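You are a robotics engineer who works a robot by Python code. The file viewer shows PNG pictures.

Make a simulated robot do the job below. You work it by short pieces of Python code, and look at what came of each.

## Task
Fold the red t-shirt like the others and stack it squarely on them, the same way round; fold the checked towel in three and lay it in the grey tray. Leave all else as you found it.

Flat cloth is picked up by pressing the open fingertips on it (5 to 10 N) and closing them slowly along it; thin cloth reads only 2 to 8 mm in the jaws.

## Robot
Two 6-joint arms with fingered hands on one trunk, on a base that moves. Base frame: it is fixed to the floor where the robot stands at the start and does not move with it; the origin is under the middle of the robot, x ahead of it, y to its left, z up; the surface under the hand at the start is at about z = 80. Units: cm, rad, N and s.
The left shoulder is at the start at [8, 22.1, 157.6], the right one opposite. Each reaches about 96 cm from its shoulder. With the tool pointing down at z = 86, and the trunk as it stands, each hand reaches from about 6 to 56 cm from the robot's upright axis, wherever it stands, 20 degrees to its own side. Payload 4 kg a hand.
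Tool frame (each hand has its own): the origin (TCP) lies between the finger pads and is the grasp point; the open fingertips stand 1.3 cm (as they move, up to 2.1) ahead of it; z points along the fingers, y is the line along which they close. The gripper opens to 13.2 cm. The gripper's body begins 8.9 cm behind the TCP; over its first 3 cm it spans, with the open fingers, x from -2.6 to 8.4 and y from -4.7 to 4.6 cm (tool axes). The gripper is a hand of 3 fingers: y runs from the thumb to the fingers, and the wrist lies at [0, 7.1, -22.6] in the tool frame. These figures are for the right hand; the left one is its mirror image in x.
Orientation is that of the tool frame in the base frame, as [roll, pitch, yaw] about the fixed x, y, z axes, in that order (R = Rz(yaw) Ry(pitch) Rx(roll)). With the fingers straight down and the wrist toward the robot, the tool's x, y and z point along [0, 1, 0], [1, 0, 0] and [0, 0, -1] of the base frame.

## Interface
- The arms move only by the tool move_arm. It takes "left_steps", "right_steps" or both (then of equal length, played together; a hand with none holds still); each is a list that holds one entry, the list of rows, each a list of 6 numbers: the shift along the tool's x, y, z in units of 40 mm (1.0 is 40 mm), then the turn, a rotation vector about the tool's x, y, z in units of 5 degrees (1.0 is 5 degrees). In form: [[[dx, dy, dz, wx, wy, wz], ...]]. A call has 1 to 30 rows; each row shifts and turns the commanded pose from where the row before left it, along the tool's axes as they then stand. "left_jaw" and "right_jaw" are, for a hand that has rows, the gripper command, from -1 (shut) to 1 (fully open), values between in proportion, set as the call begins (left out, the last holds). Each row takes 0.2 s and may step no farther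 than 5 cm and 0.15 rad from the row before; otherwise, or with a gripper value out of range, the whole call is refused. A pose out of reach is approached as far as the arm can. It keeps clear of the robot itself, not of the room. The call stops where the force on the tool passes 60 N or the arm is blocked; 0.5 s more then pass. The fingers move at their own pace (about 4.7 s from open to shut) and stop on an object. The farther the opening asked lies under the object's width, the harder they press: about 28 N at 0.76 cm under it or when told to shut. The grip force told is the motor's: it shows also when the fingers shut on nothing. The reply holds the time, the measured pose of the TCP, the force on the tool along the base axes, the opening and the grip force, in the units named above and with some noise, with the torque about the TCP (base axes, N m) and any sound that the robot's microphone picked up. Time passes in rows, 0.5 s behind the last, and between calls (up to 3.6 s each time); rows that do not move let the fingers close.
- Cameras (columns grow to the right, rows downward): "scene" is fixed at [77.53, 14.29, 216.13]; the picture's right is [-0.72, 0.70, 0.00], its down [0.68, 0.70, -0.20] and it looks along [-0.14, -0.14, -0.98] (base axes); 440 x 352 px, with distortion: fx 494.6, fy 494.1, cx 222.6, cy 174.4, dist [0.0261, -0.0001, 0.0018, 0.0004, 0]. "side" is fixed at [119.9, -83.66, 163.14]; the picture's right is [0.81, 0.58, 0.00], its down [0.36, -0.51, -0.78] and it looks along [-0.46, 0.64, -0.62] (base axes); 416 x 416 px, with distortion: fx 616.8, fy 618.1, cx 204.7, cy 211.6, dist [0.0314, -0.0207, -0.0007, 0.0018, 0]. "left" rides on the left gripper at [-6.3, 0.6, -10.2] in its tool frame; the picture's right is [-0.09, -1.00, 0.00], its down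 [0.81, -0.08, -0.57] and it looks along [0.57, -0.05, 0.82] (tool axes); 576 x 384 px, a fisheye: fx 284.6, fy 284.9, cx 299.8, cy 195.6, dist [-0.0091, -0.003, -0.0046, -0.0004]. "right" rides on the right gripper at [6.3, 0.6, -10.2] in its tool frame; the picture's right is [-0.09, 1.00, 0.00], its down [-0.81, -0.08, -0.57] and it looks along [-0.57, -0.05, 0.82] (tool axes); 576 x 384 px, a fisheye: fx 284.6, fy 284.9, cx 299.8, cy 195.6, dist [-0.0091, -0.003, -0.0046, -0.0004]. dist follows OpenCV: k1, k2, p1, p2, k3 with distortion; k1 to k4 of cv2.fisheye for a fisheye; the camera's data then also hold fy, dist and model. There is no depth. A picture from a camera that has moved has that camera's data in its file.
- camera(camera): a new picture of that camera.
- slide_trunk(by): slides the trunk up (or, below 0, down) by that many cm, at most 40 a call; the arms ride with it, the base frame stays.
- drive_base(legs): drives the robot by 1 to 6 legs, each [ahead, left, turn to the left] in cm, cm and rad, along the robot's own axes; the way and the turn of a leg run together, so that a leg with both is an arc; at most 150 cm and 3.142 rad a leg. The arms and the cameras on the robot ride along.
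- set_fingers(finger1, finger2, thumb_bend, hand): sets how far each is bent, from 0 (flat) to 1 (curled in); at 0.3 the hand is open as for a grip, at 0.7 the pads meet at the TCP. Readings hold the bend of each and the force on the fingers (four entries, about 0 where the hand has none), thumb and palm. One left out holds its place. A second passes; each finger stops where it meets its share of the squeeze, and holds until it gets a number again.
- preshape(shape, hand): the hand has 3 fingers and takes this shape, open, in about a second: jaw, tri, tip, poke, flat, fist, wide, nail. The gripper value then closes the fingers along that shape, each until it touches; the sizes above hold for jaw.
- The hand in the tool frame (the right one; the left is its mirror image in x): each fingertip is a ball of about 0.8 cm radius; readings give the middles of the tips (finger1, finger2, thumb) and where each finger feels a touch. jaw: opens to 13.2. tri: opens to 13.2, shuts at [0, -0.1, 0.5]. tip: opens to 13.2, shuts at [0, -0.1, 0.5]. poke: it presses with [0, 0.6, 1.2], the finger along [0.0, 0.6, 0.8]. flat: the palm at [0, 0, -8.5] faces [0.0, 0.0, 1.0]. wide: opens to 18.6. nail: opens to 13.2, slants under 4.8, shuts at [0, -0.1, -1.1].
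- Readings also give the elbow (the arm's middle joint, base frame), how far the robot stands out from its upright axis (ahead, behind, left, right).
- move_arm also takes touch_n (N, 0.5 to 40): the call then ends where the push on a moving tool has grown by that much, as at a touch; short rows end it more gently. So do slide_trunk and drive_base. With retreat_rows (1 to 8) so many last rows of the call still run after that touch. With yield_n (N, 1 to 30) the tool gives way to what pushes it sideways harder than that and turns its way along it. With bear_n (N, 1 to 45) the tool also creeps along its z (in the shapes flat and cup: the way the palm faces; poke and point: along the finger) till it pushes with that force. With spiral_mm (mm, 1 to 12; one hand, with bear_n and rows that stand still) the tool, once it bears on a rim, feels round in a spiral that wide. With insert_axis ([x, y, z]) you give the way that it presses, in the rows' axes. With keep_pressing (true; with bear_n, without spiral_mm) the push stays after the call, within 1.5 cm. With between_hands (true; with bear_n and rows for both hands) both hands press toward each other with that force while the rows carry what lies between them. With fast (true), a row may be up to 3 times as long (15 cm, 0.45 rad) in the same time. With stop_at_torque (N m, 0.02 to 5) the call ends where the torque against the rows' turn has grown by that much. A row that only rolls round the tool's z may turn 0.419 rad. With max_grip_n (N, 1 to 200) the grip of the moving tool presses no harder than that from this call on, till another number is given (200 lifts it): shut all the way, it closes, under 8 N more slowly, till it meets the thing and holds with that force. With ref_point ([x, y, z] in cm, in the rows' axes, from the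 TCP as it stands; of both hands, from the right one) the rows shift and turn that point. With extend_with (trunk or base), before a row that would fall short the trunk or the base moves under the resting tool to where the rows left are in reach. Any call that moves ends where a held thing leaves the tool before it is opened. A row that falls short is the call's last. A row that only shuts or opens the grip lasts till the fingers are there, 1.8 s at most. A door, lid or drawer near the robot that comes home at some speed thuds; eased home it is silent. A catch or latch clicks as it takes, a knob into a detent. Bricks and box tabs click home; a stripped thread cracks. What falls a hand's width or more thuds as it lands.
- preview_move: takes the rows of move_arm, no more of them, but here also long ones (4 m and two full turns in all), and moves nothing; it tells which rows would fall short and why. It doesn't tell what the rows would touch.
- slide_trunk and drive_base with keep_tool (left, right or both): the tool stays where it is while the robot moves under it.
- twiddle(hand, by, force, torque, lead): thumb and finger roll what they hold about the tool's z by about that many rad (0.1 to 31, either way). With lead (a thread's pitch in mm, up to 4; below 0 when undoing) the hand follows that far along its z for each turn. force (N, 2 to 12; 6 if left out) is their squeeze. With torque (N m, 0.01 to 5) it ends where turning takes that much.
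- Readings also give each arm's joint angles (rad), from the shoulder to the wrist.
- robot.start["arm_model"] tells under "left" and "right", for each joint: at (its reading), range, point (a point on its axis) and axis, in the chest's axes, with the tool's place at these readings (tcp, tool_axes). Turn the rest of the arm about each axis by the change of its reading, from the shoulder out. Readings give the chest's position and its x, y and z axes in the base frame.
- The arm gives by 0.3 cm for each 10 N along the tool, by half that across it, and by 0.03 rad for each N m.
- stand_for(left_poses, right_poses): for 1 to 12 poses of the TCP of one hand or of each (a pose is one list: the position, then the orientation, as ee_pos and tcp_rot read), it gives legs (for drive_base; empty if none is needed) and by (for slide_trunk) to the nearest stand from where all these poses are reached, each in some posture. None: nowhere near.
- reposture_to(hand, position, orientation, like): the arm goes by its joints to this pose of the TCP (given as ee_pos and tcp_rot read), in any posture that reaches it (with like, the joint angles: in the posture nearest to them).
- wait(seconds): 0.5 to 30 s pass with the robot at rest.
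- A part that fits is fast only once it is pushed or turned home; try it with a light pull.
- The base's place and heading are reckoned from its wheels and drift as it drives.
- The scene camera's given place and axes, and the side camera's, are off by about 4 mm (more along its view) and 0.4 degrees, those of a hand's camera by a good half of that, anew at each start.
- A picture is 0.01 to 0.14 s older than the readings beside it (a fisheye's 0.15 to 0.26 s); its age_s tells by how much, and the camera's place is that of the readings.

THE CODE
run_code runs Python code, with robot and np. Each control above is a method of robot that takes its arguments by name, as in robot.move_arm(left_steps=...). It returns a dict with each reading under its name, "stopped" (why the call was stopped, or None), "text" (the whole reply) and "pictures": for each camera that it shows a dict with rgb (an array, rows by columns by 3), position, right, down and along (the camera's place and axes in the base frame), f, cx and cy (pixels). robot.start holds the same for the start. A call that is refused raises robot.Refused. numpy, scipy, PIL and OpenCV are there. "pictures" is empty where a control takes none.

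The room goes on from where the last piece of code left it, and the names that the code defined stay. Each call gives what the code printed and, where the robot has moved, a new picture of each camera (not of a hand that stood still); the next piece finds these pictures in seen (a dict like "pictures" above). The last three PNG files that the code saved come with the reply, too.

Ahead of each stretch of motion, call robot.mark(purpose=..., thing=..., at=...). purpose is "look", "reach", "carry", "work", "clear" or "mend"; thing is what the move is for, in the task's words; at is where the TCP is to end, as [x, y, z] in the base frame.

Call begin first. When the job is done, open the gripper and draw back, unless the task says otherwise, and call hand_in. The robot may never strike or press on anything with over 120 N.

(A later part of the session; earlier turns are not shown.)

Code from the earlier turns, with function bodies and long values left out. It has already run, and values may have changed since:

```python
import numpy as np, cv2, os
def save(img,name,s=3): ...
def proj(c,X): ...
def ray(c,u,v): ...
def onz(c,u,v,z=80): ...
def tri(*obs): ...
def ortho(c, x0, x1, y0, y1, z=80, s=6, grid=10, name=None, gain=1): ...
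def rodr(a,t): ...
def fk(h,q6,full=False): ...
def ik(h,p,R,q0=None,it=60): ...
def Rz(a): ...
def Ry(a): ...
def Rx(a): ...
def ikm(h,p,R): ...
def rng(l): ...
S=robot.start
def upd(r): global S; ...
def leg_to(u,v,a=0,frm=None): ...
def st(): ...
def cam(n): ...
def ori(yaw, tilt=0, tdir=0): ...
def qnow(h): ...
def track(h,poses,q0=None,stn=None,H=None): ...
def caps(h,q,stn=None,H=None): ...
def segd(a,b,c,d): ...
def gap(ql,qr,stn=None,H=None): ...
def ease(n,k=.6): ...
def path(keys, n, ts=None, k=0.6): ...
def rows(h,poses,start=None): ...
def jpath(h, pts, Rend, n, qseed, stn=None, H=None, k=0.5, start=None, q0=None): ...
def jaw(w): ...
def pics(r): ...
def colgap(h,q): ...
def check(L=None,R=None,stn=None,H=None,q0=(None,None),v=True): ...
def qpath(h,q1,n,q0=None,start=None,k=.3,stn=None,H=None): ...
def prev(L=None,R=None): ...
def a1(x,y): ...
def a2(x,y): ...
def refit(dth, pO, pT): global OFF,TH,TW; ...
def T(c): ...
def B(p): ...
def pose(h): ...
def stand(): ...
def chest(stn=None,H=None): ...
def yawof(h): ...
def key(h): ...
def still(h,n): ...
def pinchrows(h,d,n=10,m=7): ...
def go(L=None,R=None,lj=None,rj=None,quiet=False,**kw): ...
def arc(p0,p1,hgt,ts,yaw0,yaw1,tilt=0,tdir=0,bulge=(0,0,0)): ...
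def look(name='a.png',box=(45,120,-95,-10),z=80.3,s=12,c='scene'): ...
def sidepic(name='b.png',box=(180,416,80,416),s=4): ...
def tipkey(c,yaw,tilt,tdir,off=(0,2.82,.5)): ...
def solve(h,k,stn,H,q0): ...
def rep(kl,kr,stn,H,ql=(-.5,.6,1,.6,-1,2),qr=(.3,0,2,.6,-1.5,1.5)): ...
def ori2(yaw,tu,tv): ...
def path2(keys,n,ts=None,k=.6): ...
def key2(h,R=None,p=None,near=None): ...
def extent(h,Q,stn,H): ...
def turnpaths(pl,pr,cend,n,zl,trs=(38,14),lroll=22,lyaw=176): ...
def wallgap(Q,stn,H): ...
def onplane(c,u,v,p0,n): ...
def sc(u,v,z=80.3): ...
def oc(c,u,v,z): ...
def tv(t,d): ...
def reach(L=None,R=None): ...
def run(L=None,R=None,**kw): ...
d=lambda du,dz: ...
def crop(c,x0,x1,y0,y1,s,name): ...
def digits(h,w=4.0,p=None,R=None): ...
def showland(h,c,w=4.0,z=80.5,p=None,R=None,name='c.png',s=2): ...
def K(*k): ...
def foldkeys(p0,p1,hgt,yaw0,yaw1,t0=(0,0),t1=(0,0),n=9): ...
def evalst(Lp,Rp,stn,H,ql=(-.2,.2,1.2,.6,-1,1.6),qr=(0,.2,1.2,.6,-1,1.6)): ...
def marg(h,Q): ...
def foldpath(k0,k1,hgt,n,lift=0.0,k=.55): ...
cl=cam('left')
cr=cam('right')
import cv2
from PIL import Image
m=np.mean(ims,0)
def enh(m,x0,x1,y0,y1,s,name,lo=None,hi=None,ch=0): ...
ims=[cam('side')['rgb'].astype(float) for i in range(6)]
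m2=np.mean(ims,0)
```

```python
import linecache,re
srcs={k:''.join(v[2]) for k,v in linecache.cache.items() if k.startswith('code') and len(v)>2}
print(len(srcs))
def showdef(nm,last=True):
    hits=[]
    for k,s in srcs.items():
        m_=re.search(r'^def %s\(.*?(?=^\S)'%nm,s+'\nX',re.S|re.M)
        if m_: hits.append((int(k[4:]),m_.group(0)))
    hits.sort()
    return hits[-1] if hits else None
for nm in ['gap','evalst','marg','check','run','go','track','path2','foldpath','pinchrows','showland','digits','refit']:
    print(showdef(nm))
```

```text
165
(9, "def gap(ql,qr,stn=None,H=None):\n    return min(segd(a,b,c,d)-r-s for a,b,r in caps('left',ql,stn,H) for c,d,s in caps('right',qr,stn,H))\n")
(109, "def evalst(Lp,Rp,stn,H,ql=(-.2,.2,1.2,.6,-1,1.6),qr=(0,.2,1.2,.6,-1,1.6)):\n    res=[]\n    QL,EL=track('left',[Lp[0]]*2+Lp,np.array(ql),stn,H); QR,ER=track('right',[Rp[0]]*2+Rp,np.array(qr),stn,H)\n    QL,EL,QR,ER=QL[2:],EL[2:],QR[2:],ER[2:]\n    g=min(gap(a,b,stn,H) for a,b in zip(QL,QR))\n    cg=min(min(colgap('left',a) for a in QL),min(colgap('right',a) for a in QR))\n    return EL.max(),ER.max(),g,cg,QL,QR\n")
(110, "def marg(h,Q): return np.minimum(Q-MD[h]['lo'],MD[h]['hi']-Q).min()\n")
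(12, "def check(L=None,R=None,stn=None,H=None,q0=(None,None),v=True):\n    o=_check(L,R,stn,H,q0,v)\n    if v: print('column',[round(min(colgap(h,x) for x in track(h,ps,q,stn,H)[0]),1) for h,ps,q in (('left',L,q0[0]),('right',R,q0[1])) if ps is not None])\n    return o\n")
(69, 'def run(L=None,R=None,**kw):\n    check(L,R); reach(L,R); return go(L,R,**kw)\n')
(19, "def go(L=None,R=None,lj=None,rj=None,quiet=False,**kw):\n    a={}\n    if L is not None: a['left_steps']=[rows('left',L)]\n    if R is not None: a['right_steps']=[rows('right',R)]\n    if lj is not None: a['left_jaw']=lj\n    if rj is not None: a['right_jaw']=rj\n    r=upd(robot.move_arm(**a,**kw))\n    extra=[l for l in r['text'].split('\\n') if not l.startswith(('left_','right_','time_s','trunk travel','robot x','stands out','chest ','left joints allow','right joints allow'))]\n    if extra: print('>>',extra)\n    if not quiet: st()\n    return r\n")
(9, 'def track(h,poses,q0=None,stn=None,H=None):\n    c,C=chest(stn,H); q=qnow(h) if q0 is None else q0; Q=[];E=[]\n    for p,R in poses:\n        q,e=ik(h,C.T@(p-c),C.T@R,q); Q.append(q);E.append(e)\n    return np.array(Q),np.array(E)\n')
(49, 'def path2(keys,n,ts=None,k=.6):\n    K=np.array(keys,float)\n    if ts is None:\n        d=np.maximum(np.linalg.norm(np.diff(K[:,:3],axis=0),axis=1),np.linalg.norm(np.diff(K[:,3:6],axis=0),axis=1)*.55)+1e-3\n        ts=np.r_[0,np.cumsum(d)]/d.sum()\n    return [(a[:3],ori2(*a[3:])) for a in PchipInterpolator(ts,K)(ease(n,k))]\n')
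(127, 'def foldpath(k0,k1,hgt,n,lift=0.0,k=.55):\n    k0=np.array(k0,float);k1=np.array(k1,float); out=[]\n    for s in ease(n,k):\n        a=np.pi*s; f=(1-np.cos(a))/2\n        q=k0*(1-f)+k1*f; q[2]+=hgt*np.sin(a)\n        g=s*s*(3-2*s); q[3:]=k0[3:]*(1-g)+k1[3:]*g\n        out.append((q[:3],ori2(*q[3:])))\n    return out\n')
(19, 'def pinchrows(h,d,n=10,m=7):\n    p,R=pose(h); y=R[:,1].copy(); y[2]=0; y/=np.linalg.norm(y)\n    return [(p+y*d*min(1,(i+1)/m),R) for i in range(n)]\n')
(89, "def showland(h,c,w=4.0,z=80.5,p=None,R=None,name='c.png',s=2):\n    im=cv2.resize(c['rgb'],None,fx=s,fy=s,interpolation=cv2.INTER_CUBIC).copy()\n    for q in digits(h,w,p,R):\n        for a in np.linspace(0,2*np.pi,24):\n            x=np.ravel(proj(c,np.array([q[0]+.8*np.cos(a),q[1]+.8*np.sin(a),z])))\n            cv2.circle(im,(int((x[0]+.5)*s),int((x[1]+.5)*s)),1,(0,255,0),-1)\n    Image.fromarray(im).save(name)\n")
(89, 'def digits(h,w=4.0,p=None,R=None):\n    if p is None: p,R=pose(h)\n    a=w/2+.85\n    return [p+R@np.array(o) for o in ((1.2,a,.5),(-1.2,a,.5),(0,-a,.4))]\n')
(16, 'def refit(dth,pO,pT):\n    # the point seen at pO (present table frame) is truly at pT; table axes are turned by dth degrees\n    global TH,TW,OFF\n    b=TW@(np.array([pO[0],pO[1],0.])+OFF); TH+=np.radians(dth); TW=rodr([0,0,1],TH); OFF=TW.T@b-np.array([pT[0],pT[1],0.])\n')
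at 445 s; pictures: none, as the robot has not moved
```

```python
exec(showdef('gap')[1])
for nm in ['reach','prev','_check','ease','colgap','wallgap','still','jaw','key2','B','leg_to','look','ortho','sidepic']:
    d_=showdef(nm); print(d_[1] if d_ else (nm,'?'))
for H in (150,157):
  for yaw in (110,125,135,150):
    out=[]
    for (x,z,tu) in [(52,81,0),(46,81,0),(32,92,0),(38,102,0),(45,102,0),(55,83,-25),(55,83,0),(32,113,0),(40,115,0)]:
        eL,eR,g_,cg,QL,QR=evalst([K(x,9.5,z,yaw,tu,0)],[K(x,-9.5,z,-yaw,tu,0)],(0,0,0),H)
        out.append('%d/%d/%d:e%.1f m%.2f g%.0f'%(x,z,tu,eL,np.min(marg('left',QL)),g_))
    print(H,yaw,' | '.join(out))
```

```text
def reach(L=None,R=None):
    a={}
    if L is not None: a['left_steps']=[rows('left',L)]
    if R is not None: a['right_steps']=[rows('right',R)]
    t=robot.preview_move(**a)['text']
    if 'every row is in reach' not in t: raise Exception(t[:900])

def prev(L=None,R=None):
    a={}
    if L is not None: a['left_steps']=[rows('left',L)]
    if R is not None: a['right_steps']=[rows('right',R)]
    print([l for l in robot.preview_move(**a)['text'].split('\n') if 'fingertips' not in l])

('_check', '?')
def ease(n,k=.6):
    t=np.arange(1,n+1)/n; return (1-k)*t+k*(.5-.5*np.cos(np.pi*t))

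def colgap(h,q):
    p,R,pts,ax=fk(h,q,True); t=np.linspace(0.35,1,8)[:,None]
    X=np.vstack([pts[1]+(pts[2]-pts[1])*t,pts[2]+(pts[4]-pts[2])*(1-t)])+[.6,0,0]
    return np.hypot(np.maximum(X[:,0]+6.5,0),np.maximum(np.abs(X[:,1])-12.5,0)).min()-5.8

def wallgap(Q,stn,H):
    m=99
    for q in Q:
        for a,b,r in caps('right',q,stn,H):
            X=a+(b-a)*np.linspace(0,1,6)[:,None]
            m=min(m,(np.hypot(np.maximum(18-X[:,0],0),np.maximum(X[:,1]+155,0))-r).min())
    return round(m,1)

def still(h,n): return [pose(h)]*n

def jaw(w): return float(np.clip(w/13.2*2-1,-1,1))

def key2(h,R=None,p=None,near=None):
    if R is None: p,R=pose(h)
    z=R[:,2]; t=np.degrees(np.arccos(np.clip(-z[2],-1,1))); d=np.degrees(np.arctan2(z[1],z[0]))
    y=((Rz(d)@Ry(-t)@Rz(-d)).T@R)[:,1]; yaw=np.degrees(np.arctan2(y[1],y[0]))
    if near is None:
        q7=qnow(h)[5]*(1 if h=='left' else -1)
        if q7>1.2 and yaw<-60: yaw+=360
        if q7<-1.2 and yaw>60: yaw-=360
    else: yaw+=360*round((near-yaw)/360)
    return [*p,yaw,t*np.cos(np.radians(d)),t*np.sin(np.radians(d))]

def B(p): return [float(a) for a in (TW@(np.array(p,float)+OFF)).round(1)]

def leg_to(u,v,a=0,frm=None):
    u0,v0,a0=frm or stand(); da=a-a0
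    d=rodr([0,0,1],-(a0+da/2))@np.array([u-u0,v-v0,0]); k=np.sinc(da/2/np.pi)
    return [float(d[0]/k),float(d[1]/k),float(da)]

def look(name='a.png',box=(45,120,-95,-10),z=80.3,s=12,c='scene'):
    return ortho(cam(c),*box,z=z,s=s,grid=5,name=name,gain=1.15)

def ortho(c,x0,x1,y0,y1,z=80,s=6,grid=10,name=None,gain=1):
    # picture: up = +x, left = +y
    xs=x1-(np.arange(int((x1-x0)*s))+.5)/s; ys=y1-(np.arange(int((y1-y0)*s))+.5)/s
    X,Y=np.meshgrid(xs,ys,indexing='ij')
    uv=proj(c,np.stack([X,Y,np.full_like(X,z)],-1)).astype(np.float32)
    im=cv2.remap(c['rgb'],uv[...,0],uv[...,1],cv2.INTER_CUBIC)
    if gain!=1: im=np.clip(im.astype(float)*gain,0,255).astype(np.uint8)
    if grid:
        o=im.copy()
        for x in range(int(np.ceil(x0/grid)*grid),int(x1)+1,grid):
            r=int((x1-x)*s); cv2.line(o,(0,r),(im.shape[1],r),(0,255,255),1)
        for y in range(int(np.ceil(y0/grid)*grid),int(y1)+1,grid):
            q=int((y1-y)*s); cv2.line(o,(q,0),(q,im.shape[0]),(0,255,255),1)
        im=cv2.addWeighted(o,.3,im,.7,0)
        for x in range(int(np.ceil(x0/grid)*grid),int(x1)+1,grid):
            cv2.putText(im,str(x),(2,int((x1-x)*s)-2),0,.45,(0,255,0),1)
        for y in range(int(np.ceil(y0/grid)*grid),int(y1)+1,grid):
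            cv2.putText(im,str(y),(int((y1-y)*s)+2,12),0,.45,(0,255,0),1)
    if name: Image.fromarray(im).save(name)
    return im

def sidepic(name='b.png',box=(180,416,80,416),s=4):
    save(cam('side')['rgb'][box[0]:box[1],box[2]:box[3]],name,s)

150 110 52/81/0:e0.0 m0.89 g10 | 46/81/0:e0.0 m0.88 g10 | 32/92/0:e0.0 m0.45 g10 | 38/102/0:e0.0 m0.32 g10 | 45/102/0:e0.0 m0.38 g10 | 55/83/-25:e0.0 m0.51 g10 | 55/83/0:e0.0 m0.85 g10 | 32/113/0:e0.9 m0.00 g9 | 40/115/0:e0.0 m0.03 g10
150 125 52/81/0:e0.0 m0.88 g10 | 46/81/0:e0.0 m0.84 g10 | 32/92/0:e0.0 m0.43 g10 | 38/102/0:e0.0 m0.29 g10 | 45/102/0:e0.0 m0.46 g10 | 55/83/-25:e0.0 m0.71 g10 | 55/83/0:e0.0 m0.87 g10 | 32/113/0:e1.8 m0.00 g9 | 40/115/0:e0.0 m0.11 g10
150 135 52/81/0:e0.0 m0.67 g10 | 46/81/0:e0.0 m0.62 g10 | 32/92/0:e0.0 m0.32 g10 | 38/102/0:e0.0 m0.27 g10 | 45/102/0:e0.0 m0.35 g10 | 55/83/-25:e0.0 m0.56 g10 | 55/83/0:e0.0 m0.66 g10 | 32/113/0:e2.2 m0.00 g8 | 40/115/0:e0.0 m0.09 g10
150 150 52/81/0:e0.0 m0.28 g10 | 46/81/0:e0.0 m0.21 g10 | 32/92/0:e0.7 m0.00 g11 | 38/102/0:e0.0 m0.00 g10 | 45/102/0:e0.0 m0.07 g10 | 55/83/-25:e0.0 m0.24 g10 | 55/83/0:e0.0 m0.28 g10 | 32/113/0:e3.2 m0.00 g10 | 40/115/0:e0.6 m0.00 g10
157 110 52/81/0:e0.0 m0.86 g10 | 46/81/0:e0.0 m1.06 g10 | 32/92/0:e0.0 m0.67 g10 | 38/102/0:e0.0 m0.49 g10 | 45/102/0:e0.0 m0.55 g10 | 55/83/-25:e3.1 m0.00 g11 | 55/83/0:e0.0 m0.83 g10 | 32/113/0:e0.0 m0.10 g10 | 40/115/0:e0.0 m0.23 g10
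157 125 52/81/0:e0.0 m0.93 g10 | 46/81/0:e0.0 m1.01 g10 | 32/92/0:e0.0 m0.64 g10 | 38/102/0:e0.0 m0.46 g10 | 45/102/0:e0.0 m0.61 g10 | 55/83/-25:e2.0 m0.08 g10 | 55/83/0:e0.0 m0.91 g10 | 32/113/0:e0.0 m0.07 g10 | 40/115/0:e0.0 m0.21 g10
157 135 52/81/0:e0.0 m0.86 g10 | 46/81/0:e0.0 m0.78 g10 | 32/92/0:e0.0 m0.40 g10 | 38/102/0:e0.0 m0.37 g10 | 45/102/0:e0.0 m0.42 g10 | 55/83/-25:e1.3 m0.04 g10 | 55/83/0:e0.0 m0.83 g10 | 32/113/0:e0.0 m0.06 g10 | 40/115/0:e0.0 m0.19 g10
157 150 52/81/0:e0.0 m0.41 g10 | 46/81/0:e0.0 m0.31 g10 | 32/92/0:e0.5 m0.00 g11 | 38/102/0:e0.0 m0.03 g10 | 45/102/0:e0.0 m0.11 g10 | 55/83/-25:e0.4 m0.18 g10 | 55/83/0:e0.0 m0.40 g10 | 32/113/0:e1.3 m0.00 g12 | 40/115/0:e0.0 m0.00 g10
at 445 s; pictures: none, as the robot has not moved
```

```python
def rel(x,y,z,yaw,tx=0,ty=0,stn=None):
    u,v,a=stn or stand(); c_,s_=np.cos(a),np.sin(a)
    return [u+c_*x-s_*y, v+s_*x+c_*y, z, yaw+np.degrees(a), c_*tx-s_*ty, s_*tx+c_*ty]
stA=(1.5,-41.3,np.radians(-7.9))
kl=rel(48,10,90,130); kr=rel(48,-10,90,-130)
L=path2([key2('left'),kl],12); R=path2([key2('right'),kr],12)
print(rel(48,10,90,130,stn=stA),rel(48,-10,90,-130,stn=stA))
robot.mark(purpose='reach',thing='red t-shirt, shoulders',at=B([50,-37.5,82]))
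r=run(L,R,quiet=True)
r=upd(robot.drive_base(legs=[leg_to(*stA)])); print(r['stopped']); st()
look('a.png',(36,122,-85,-15),80.5,10,c='scene')
cl=cam('left'); cr=cam('right')
ortho(cl,36,66,-70,-25,80.8,22,5,'b.png',1.3)
ortho(cr,36,66,-70,-25,80.8,22,5,'c.png',1.3)
```

```text
[np.float64(50.41889969581029), np.float64(-37.99224357739995), 90, np.float64(122.1), np.float64(0.0), np.float64(0.0)] [np.float64(47.67000877506735), np.float64(-57.80243284216613), 90, np.float64(-137.9), np.float64(0.0), np.float64(0.0)]
left err 0.02 margin [1.54 1.11 0.83 2.13 0.83 0.62] maxdq 0.07 elbow z 112 qend [-0.18 -0.04  1.74  0.46 -1.17  2.38] step 3.2 0.03
right err 0.0 margin [0.89 0.91 0.64 2.38 0.84 0.59] maxdq 0.1 elbow z 112 qend [-0.19 -0.04  1.74  0.46 -1.16  2.39] step 3.6 0.085
gap 9.7
column [np.float64(12.2), np.float64(10.3)]
None
t 450.8 stopped None stand [  0.374 -41.13   -0.143] H 149.56
left [ 50.42 -38.06  89.98] y [-0.52  0.85 -0.  ] z [-0. -0. -1.] F [-0.2 -0.4  0. ] w 4.71 g 0.1 q [-0.18 -0.05  1.76  0.47 -1.17  2.38]
right [ 47.49 -58.    89.85] y [-0.75 -0.67  0.01] z [-0.01 -0.   -1.  ] F [ 0.4 -0.4  0.2] w 4.75 g 0.1 q [-0.19 -0.05  1.75  0.46 -1.17  2.39]
at 451 s; pictures: scene, right, left, side, a.png, b.png, c.png
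```

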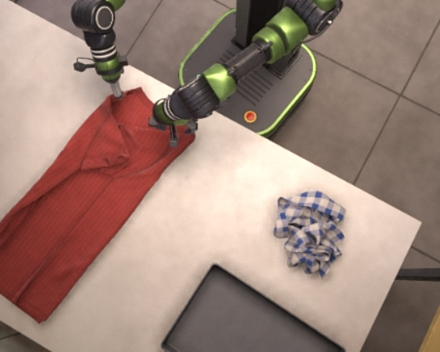

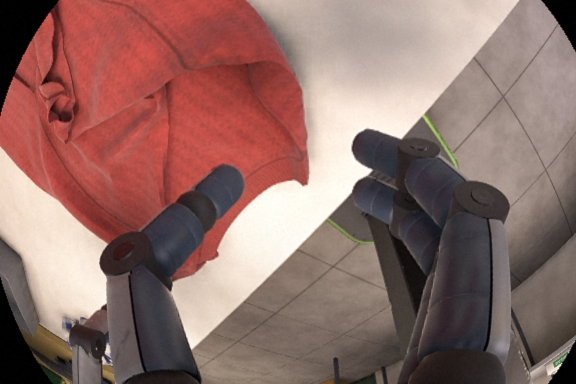

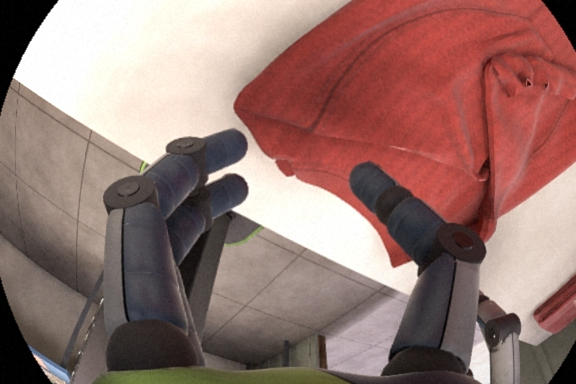

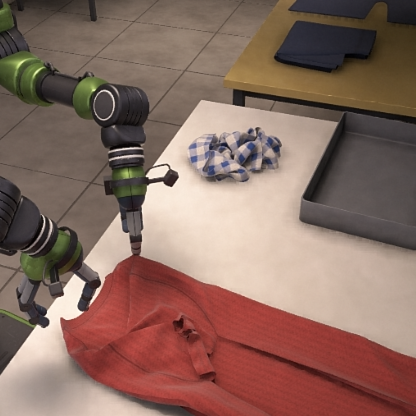

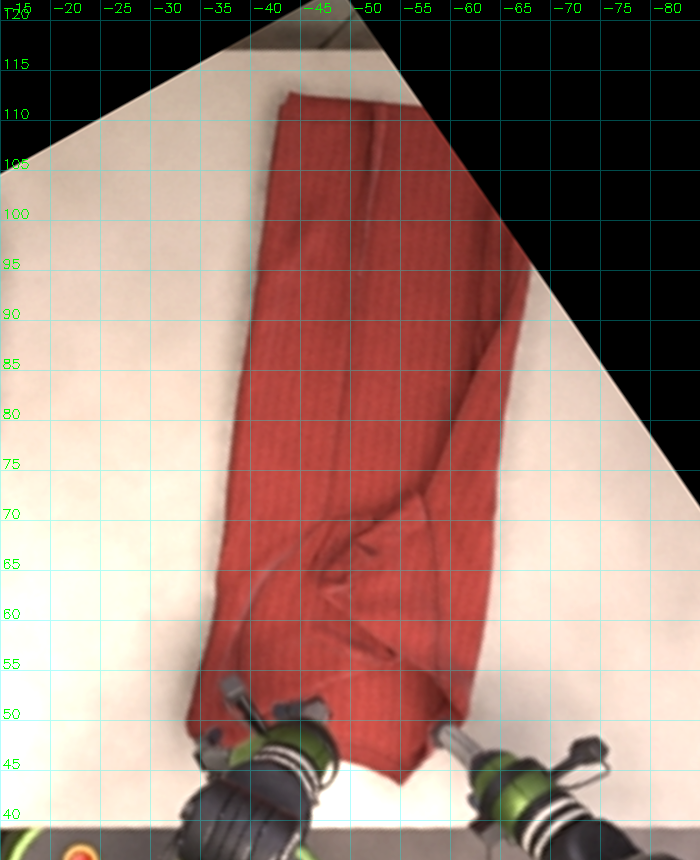

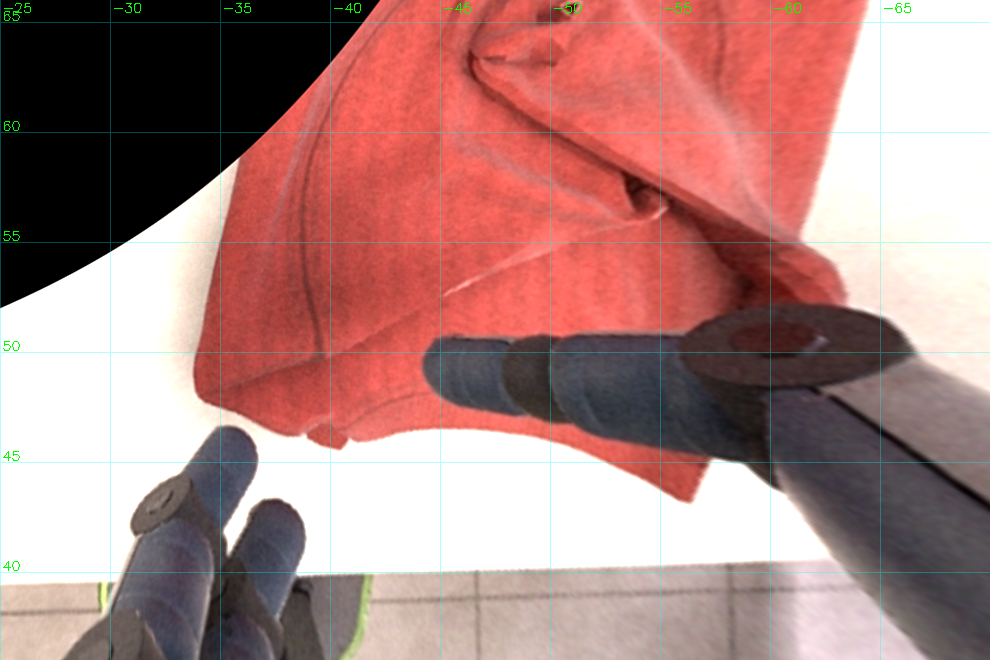

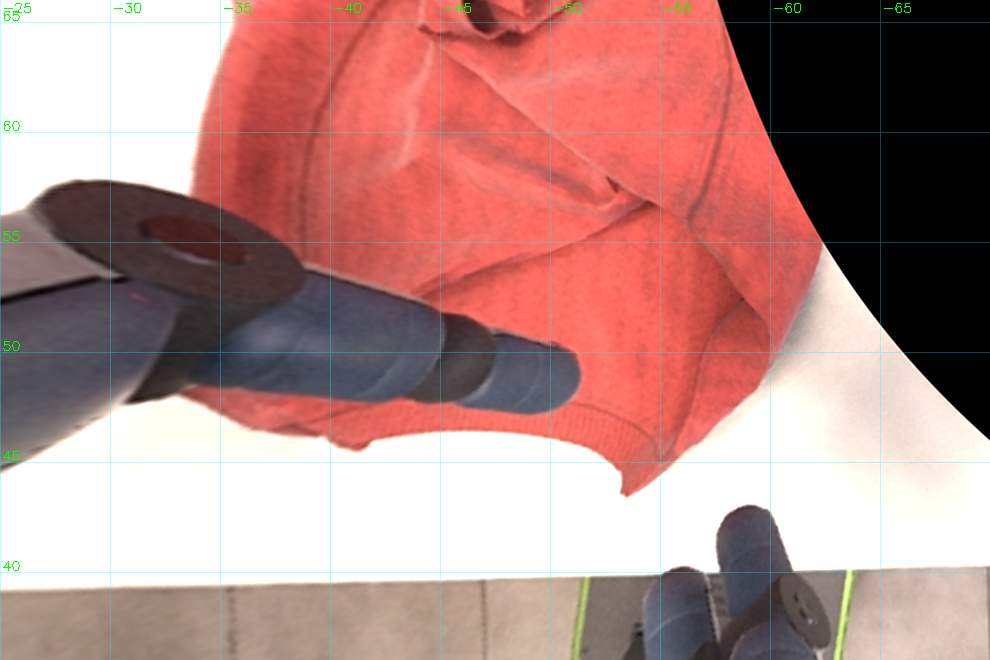

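```python
cs=cam('side'); csc=cam('scene')
crop(cr,90,330,0,210,4,'a.png')
crop(cs,45,235,280,416,5,'b.png')
crop(cl,400,576,80,280,5,'c.png')
```

```text
at 451 s; pictures: a.png, b.png, c.png
```

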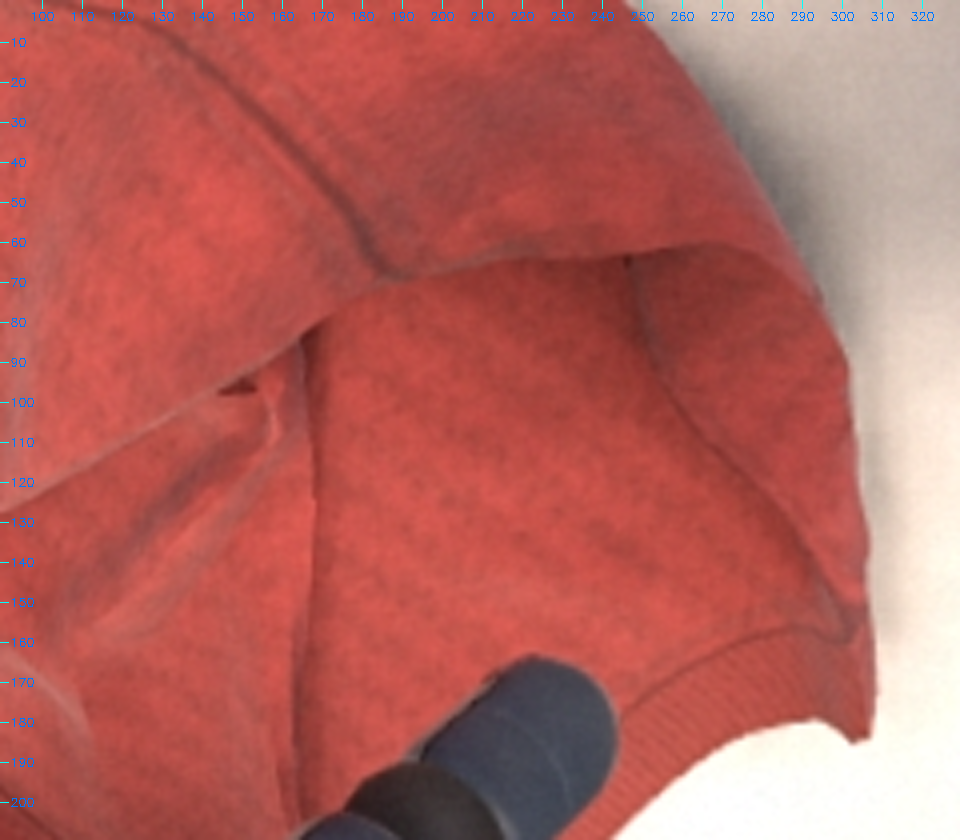

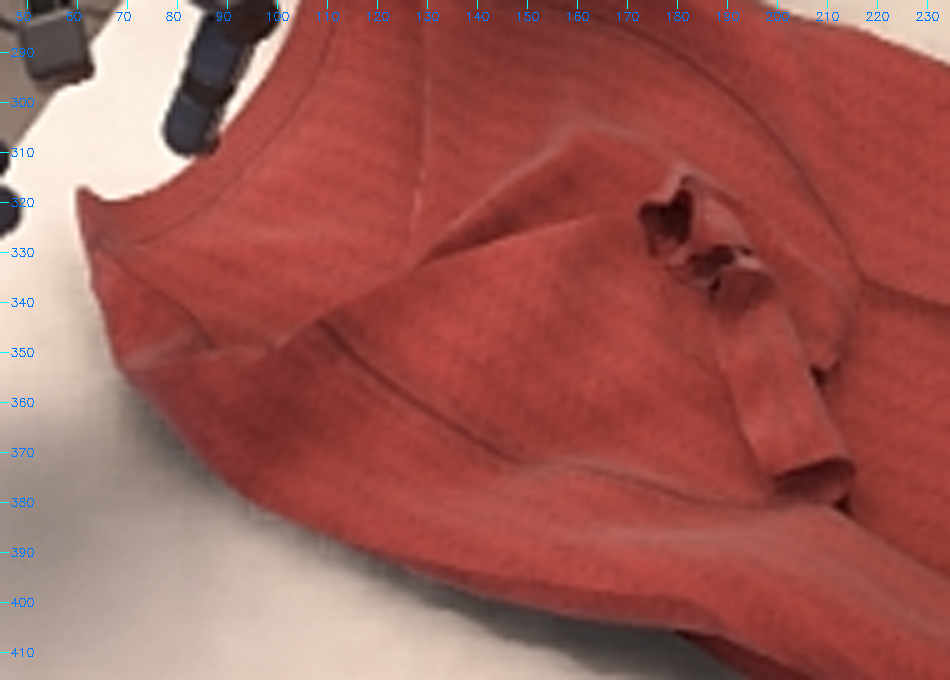

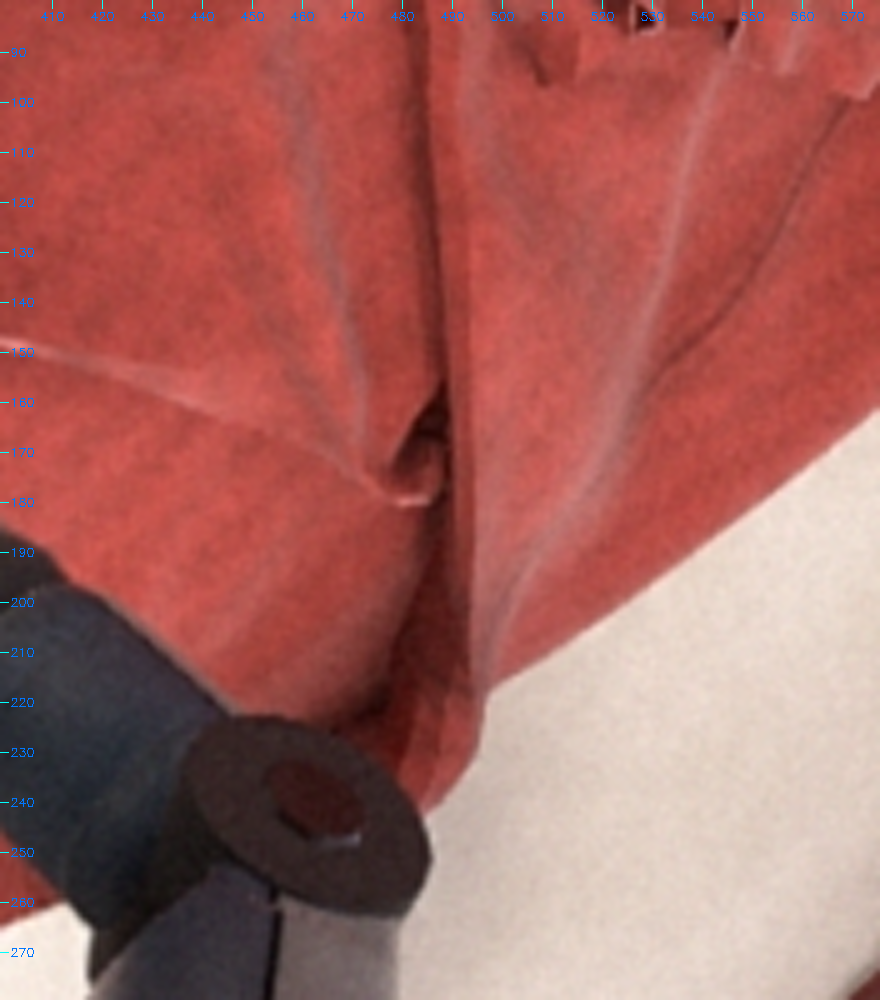

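```python
print('seam end',tri((cr,187,69),(cs,108,344)), tri((cr,187,69),(cl,494,216)))
print('tip',tri((cr,304,185),(cs,60,317)), tri((cr,304,185),(cl,394,266)))
print('corner',tri((cr,301,92),(cs,68,352)))
print('Lsleeve',tri((cr,157,108),(cl,482,180)))
for p in [(246,62),(275,62),(302,152),(265,108)]: print(p,[onz(cr,*p,z).round(1) for z in (80.5,83,85)])
print([onz(cs,150,372,z).round(1) for z in (81,83,85)])
```

```text
seam end (array([ 55.15, -57.35,  83.65]), array([0.08, 0.08])) (array([ 55.15, -57.17,  83.38]), array([0.11, 0.11]))
tip (array([ 44.36, -54.33,  82.89]), array([0.01, 0.01])) (array([ 44.35, -54.24,  82.62]), array([0.1, 0.1]))
corner (array([ 48.3 , -59.23,  80.91]), array([0.06, 0.06]))
Lsleeve (array([ 56.21, -53.28,  82.4 ]), array([0.03, 0.03]))
(246, 62) [array([ 52.5, -58.8,  80.5]), array([ 52.4, -59.4,  83. ]), array([ 52.3, -59.8,  85. ])]
(275, 62) [array([ 50.9, -59.9,  80.5]), array([ 50.9, -60.3,  83. ]), array([ 51. , -60.6,  85. ])]
(302, 152) [array([ 45.3, -55.4,  80.5]), array([ 46.1, -56.4,  83. ]), array([ 46.7, -57.2,  85. ])]
(265, 108) [array([ 49.6, -56.7,  80.5]), array([ 49.8, -57.6,  83. ]), array([ 50. , -58.2,  85. ])]
[array([ 62.8, -58.4,  81. ]), array([ 63.6, -59.8,  83. ]), array([ 64.3, -61.1,  85. ])]
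at 451 s; pictures: none, as the robot has not moved
```

```python
kl0=key2('left'); kr0=key2('right')
L=path2([kl0,[51.2,-39.0,86.0,125,0,0],[51.2,-39.0,82.6,125,0,0]],8,ts=[0,.55,1])
R=path2([kr0,[54.8,-59.0,86.2,-156,0,0],[52.6,-59.1,82.7,-158,0,0]],8,ts=[0,.55,1])
robot.mark(purpose='reach',thing='red t-shirt, shoulders',at=B([51.2,-39,82]))
r=run(L,R,quiet=True)
r=go(still('left',3),still('right',3),bear_n=7)
cl=cam('left'); cr=cam('right')
sidepic('b.png',(220,416,20,260),4)
```

```text
left err 0.02 margin [1.66 1.11 0.84 2.39 0.86 0.59] maxdq 0.04 elbow z 112 qend [-0.2  -0.    1.48  0.48 -0.93  2.35] step 1.2 0.018
right err 0.01 margin [1.66 1.15 0.88 2.43 0.88 0.31] maxdq 0.09 elbow z 112 qend [-0.2   0.08  1.39  0.28 -0.82  2.69] step 2.4 0.092
gap 10.8
column [np.float64(12.2), np.float64(12.6)]
t 454.0 stopped None stand [  0.342 -41.13   -0.143] H 149.57
left [ 50.98 -38.99  82.  ] y [-0.57  0.82 -0.  ] z [ 0.  0. -1.] F [ 0.1 -0.3  0.8] w 4.71 g 0.1 q [-0.21 -0.01  1.48  0.48 -0.92  2.34]
right [ 52.39 -59.04  82.18] y [-0.93 -0.37 -0.01] z [ 0.01  0.   -1.  ] F [ 0.3 -0.5  1.7] w 4.75 g 0.1 q [-0.2   0.07  1.39  0.29 -0.8   2.69]
at 454 s; pictures: scene, right, left, side, b.png
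```

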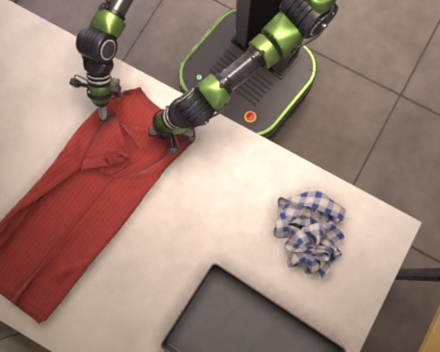

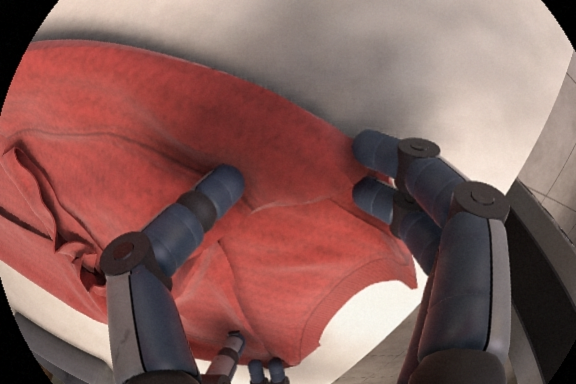

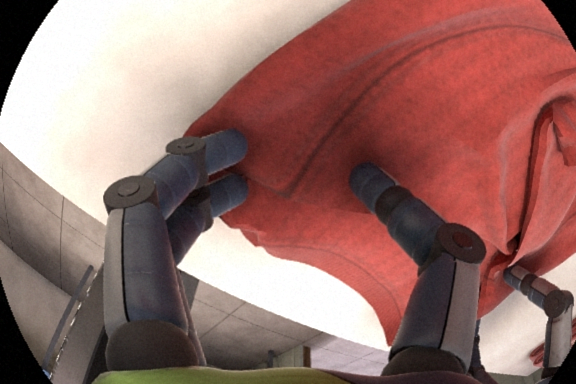

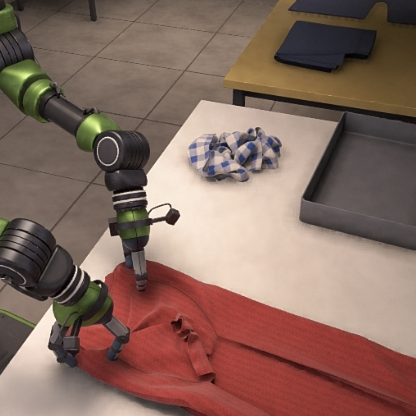

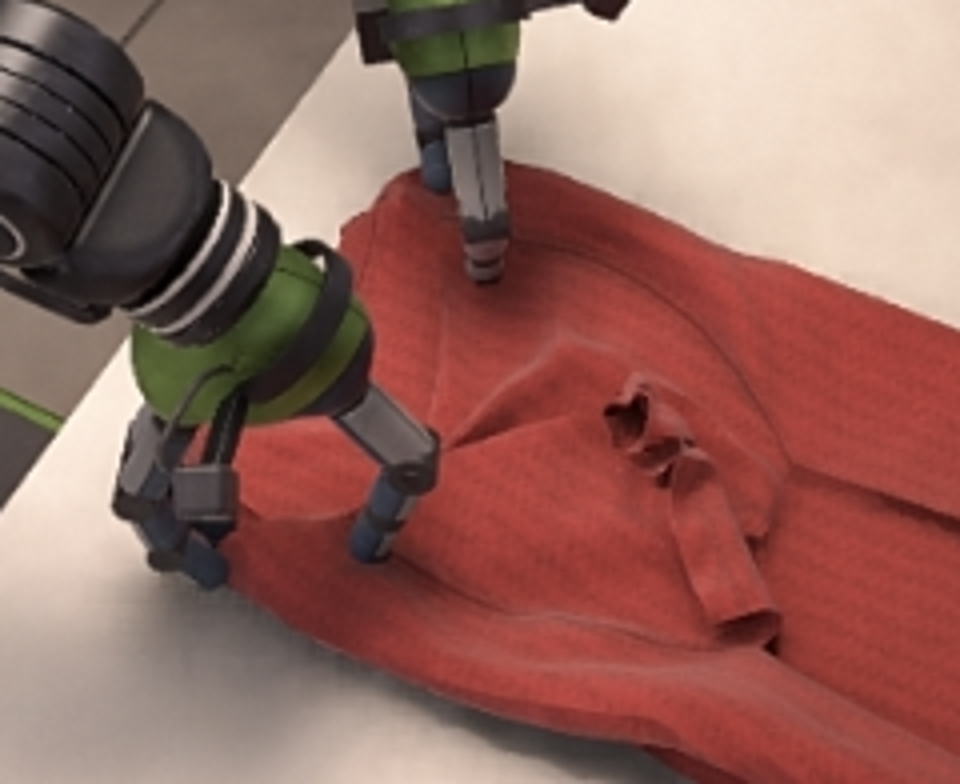

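```python
r=go(still('left',4),still('right',4),bear_n=7)
r=go(pinchrows('left',-1.5),pinchrows('right',-1.5),lj=-1,rj=-1,bear_n=7)
def tipsrep():
    for h in ('left','right'):
        print(h,[l for l in S['text'].split('\n') if l.startswith(h) and 'tips' in l])
print(r['text'])
sidepic('b.png',(220,416,20,260),4)
```

```text
t 455.5 stopped None stand [  0.342 -41.13   -0.143] H 149.57
left [ 51.02 -39.01  81.74] y [-0.57  0.82 -0.  ] z [ 0.01  0.   -1.  ] F [-1.1  0.1  6.8] w 4.55 g 0.1 q [-0.21 -0.01  1.46  0.48 -0.91  2.34]
right [ 52.43 -59.1   81.97] y [-0.93 -0.37 -0.01] z [ 0.01  0.   -1.  ] F [0.3 0.1 5.1] w 4.39 g 0.1 q [-0.2   0.07  1.38  0.3  -0.79  2.68]
t 458.3 stopped None stand [  0.333 -41.127  -0.143] H 149.57
left [ 51.9  -40.22  81.84] y [-0.57  0.82 -0.  ] z [ 0.01  0.   -1.  ] F [-1.4  1.   9.9] w 0.0 g 15.0 q [-0.23  0.02  1.43  0.47 -0.89  2.36]
right [ 53.75 -58.55  81.88] y [-0.93 -0.37 -0.01] z [ 0.01  0.   -1.  ] F [-1.5 -0.1  7.1] w 0.2 g 28.1 q [-0.22  0.12  1.32  0.28 -0.78  2.69]
time_s: 458.3
left_ee_pos: [61.22, -22.36, 81.84]
left_tcp_rot: [-3.138, 0.009, -2.231]
left_wrist_force: [-1.6, 0.5, 9.9]
left_mean force: [-0.3, 0.01, 8.07]
left_moment: [0.11, 0.06, 0.01]
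left_width: 0.0
left_finger_force: 15.0
left_shape: jaw
left_bend: [0.7, 0.71, 0.68]
left_finger forces: [0.1, 0.1, 0.0, 0.0, 0.0, 0.0]
left_fingertips: [[-1.21, 0.78, 0.59], [1.24, 0.46, 0.68], [-0.02, -1.44, 0.53]]
left_joint angles: [-0.23, 0.024, 0.0, 1.428, 0.471, -0.894, 2.356]
left_elbow: [22.0, -15.8, 112.2]
right_ee_pos: [68.48, -39.29, 81.88]
right_tcp_rot: [-3.136, -0.002, -0.883]
right_wrist_force: [-1.4, -0.5, 7.1]
right_mean force: [-1.02, -0.79, 8.45]
right_moment: [0.08, -0.04, 0.01]
right_width: 0.2
right_finger_force: 28.1
right_shape: jaw
right_bend: [0.71, 0.72, 0.66]
right_finger forces: [0.1, 0.1, 0.0, 0.1, 0.0, 0.1]
right_fingertips: [[1.21, 0.53, 0.57], [-1.29, 0.19, 0.67], [0.05, -1.43, 0.33]]
right_joint angles: [-0.215, 0.115, 0.0, 1.321, 0.284, -0.778, 2.693]
right_elbow: [31.8, -56.11, 112.8]
left joints allow a turn about the tool's z of: [5.585, -0.349]
right joints allow a turn about the tool's z of: [0.175, -5.934]
trunk travel left (down, up): [-74.8, 9.2]
robot x, y, heading: [12.3, -38.7, 0.162]
stands out: [60.0, 29.0, 31.0, 31.0]
chest position: [12.94, -38.51, 149.57]
chest axes: [[0.9872, 0.1597, -0.0002], [-0.1597, 0.9872, -0.0001], [0.0002, 0.0001, 1.0]]
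at 459 s; pictures: scene, right, left, side, b.png
```

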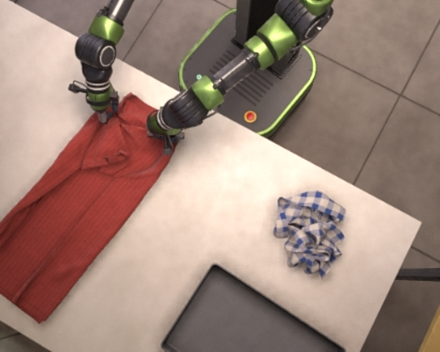

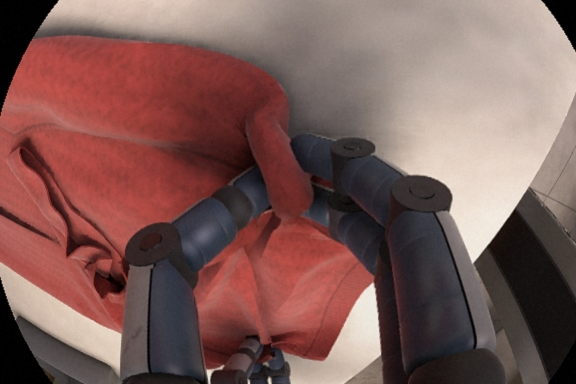

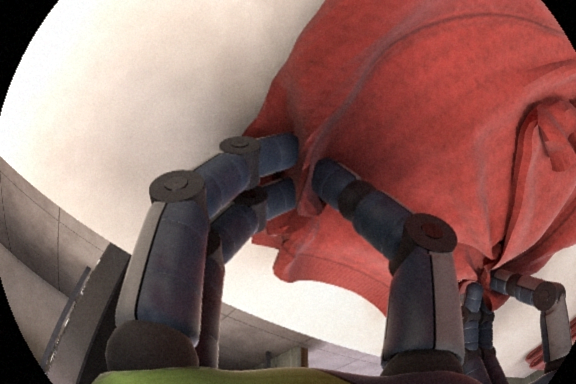

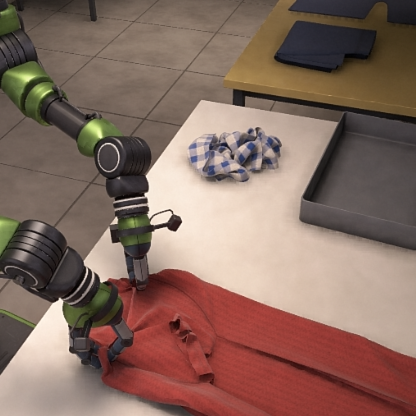

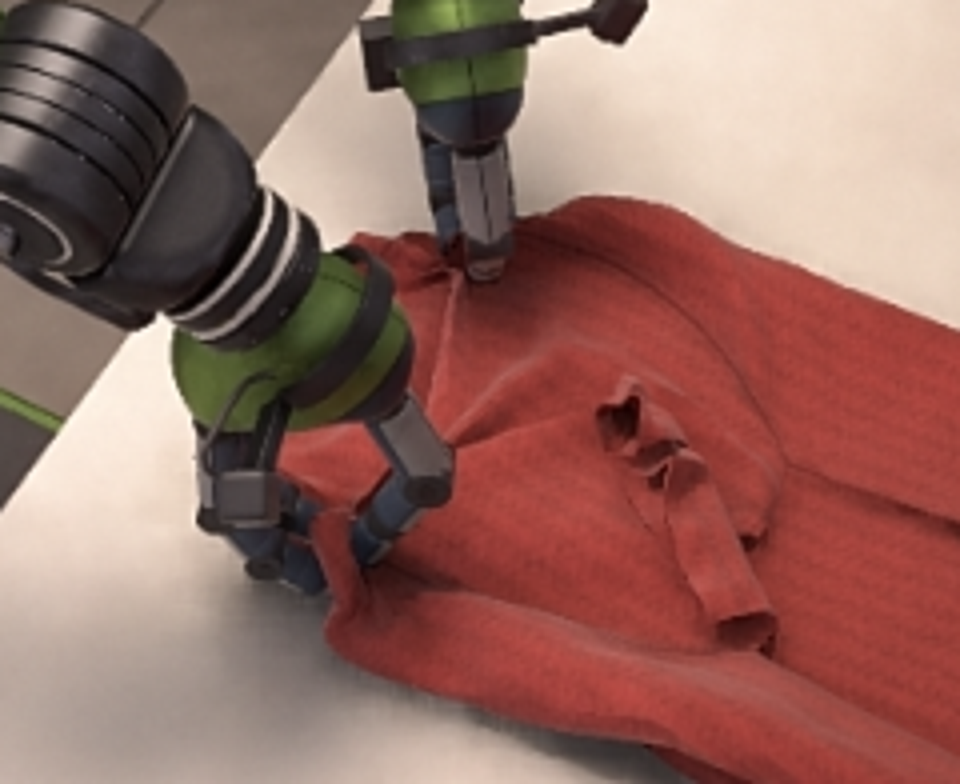

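```python
ang=np.radians(-7.9); e_=np.array([np.cos(ang),np.sin(ang)]); n_=np.array([-np.sin(ang),np.cos(ang)])
def sh(k,ds,dx,z,yaw=None,tu=0,tv=0):
    p=np.array(k[:2])+e_*ds+n_*dx
    return [p[0],p[1],z,k[3] if yaw is None else yaw,tu,tv]
kl0=key2('left'); kr0=key2('right')
L=path2([kl0,sh(kl0,-2.5,0,85.5),sh(kl0,-18,0.3,92,122)],16,ts=[0,.22,1])
R=path2([kr0,sh(kr0,-3.5,0,85.5),sh(kr0,-20.5,-0.3,92,-142)],16,ts=[0,.22,1])
robot.mark(purpose='work',thing='red t-shirt, cross fold',at=B(list(L[-1][0])))
r=run(L,R)
def tips(r):
    print({h:(r[h+'_fingertips'],r[h+'_finger_force']) for h in ('left','right')})
tips(r)
look('a.png',(30,116,-85,-15),80.5,10,c='scene')
sidepic('b.png',(150,416,0,416),3)
```

```text
left err 0.02 margin [1.48 0.71 0.43 2.39 0.9  0.41] maxdq 0.06 elbow z 112 qend [-0.39 -0.44  2.14  0.35 -1.08  2.6 ] step 1.8 0.006
right err 0.02 margin [1.56 0.74 0.45 2.51 0.91 0.22] maxdq 0.07 elbow z 112 qend [-0.31 -0.41  2.12  0.35 -1.1   2.58] step 1.9 0.036
gap 9.0
column [np.float64(8.2), np.float64(7.8)]
t 464.5 stopped None stand [  0.342 -41.13   -0.143] H 149.57
left [ 34.12 -37.5   91.67] y [-0.54  0.84 -0.  ] z [-0.01 -0.01 -1.  ] F [ 0.7 -0.7 -0.3] w 0.16 g 28.3 q [-0.39 -0.45  2.14  0.35 -1.07  2.61]
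right [ 33.44 -55.95  91.78] y [-0.79 -0.62  0.  ] z [-0. -0. -1.] F [ 0.8 -0.5 -0.3] w 0.23 g 27.5 q [-0.32 -0.42  2.12  0.35 -1.09  2.58]
{'left': ([[-1.19, 0.75, 0.56], [1.23, 0.41, 0.58], [-0.01, -1.32, 0.44]], 28.3), 'right': ([[1.25, 0.41, 0.54], [-1.14, 0.19, 0.51], [0.05, -1.39, 0.32]], 27.5)}
at 465 s; pictures: scene, right, left, side, a.png, b.png
```

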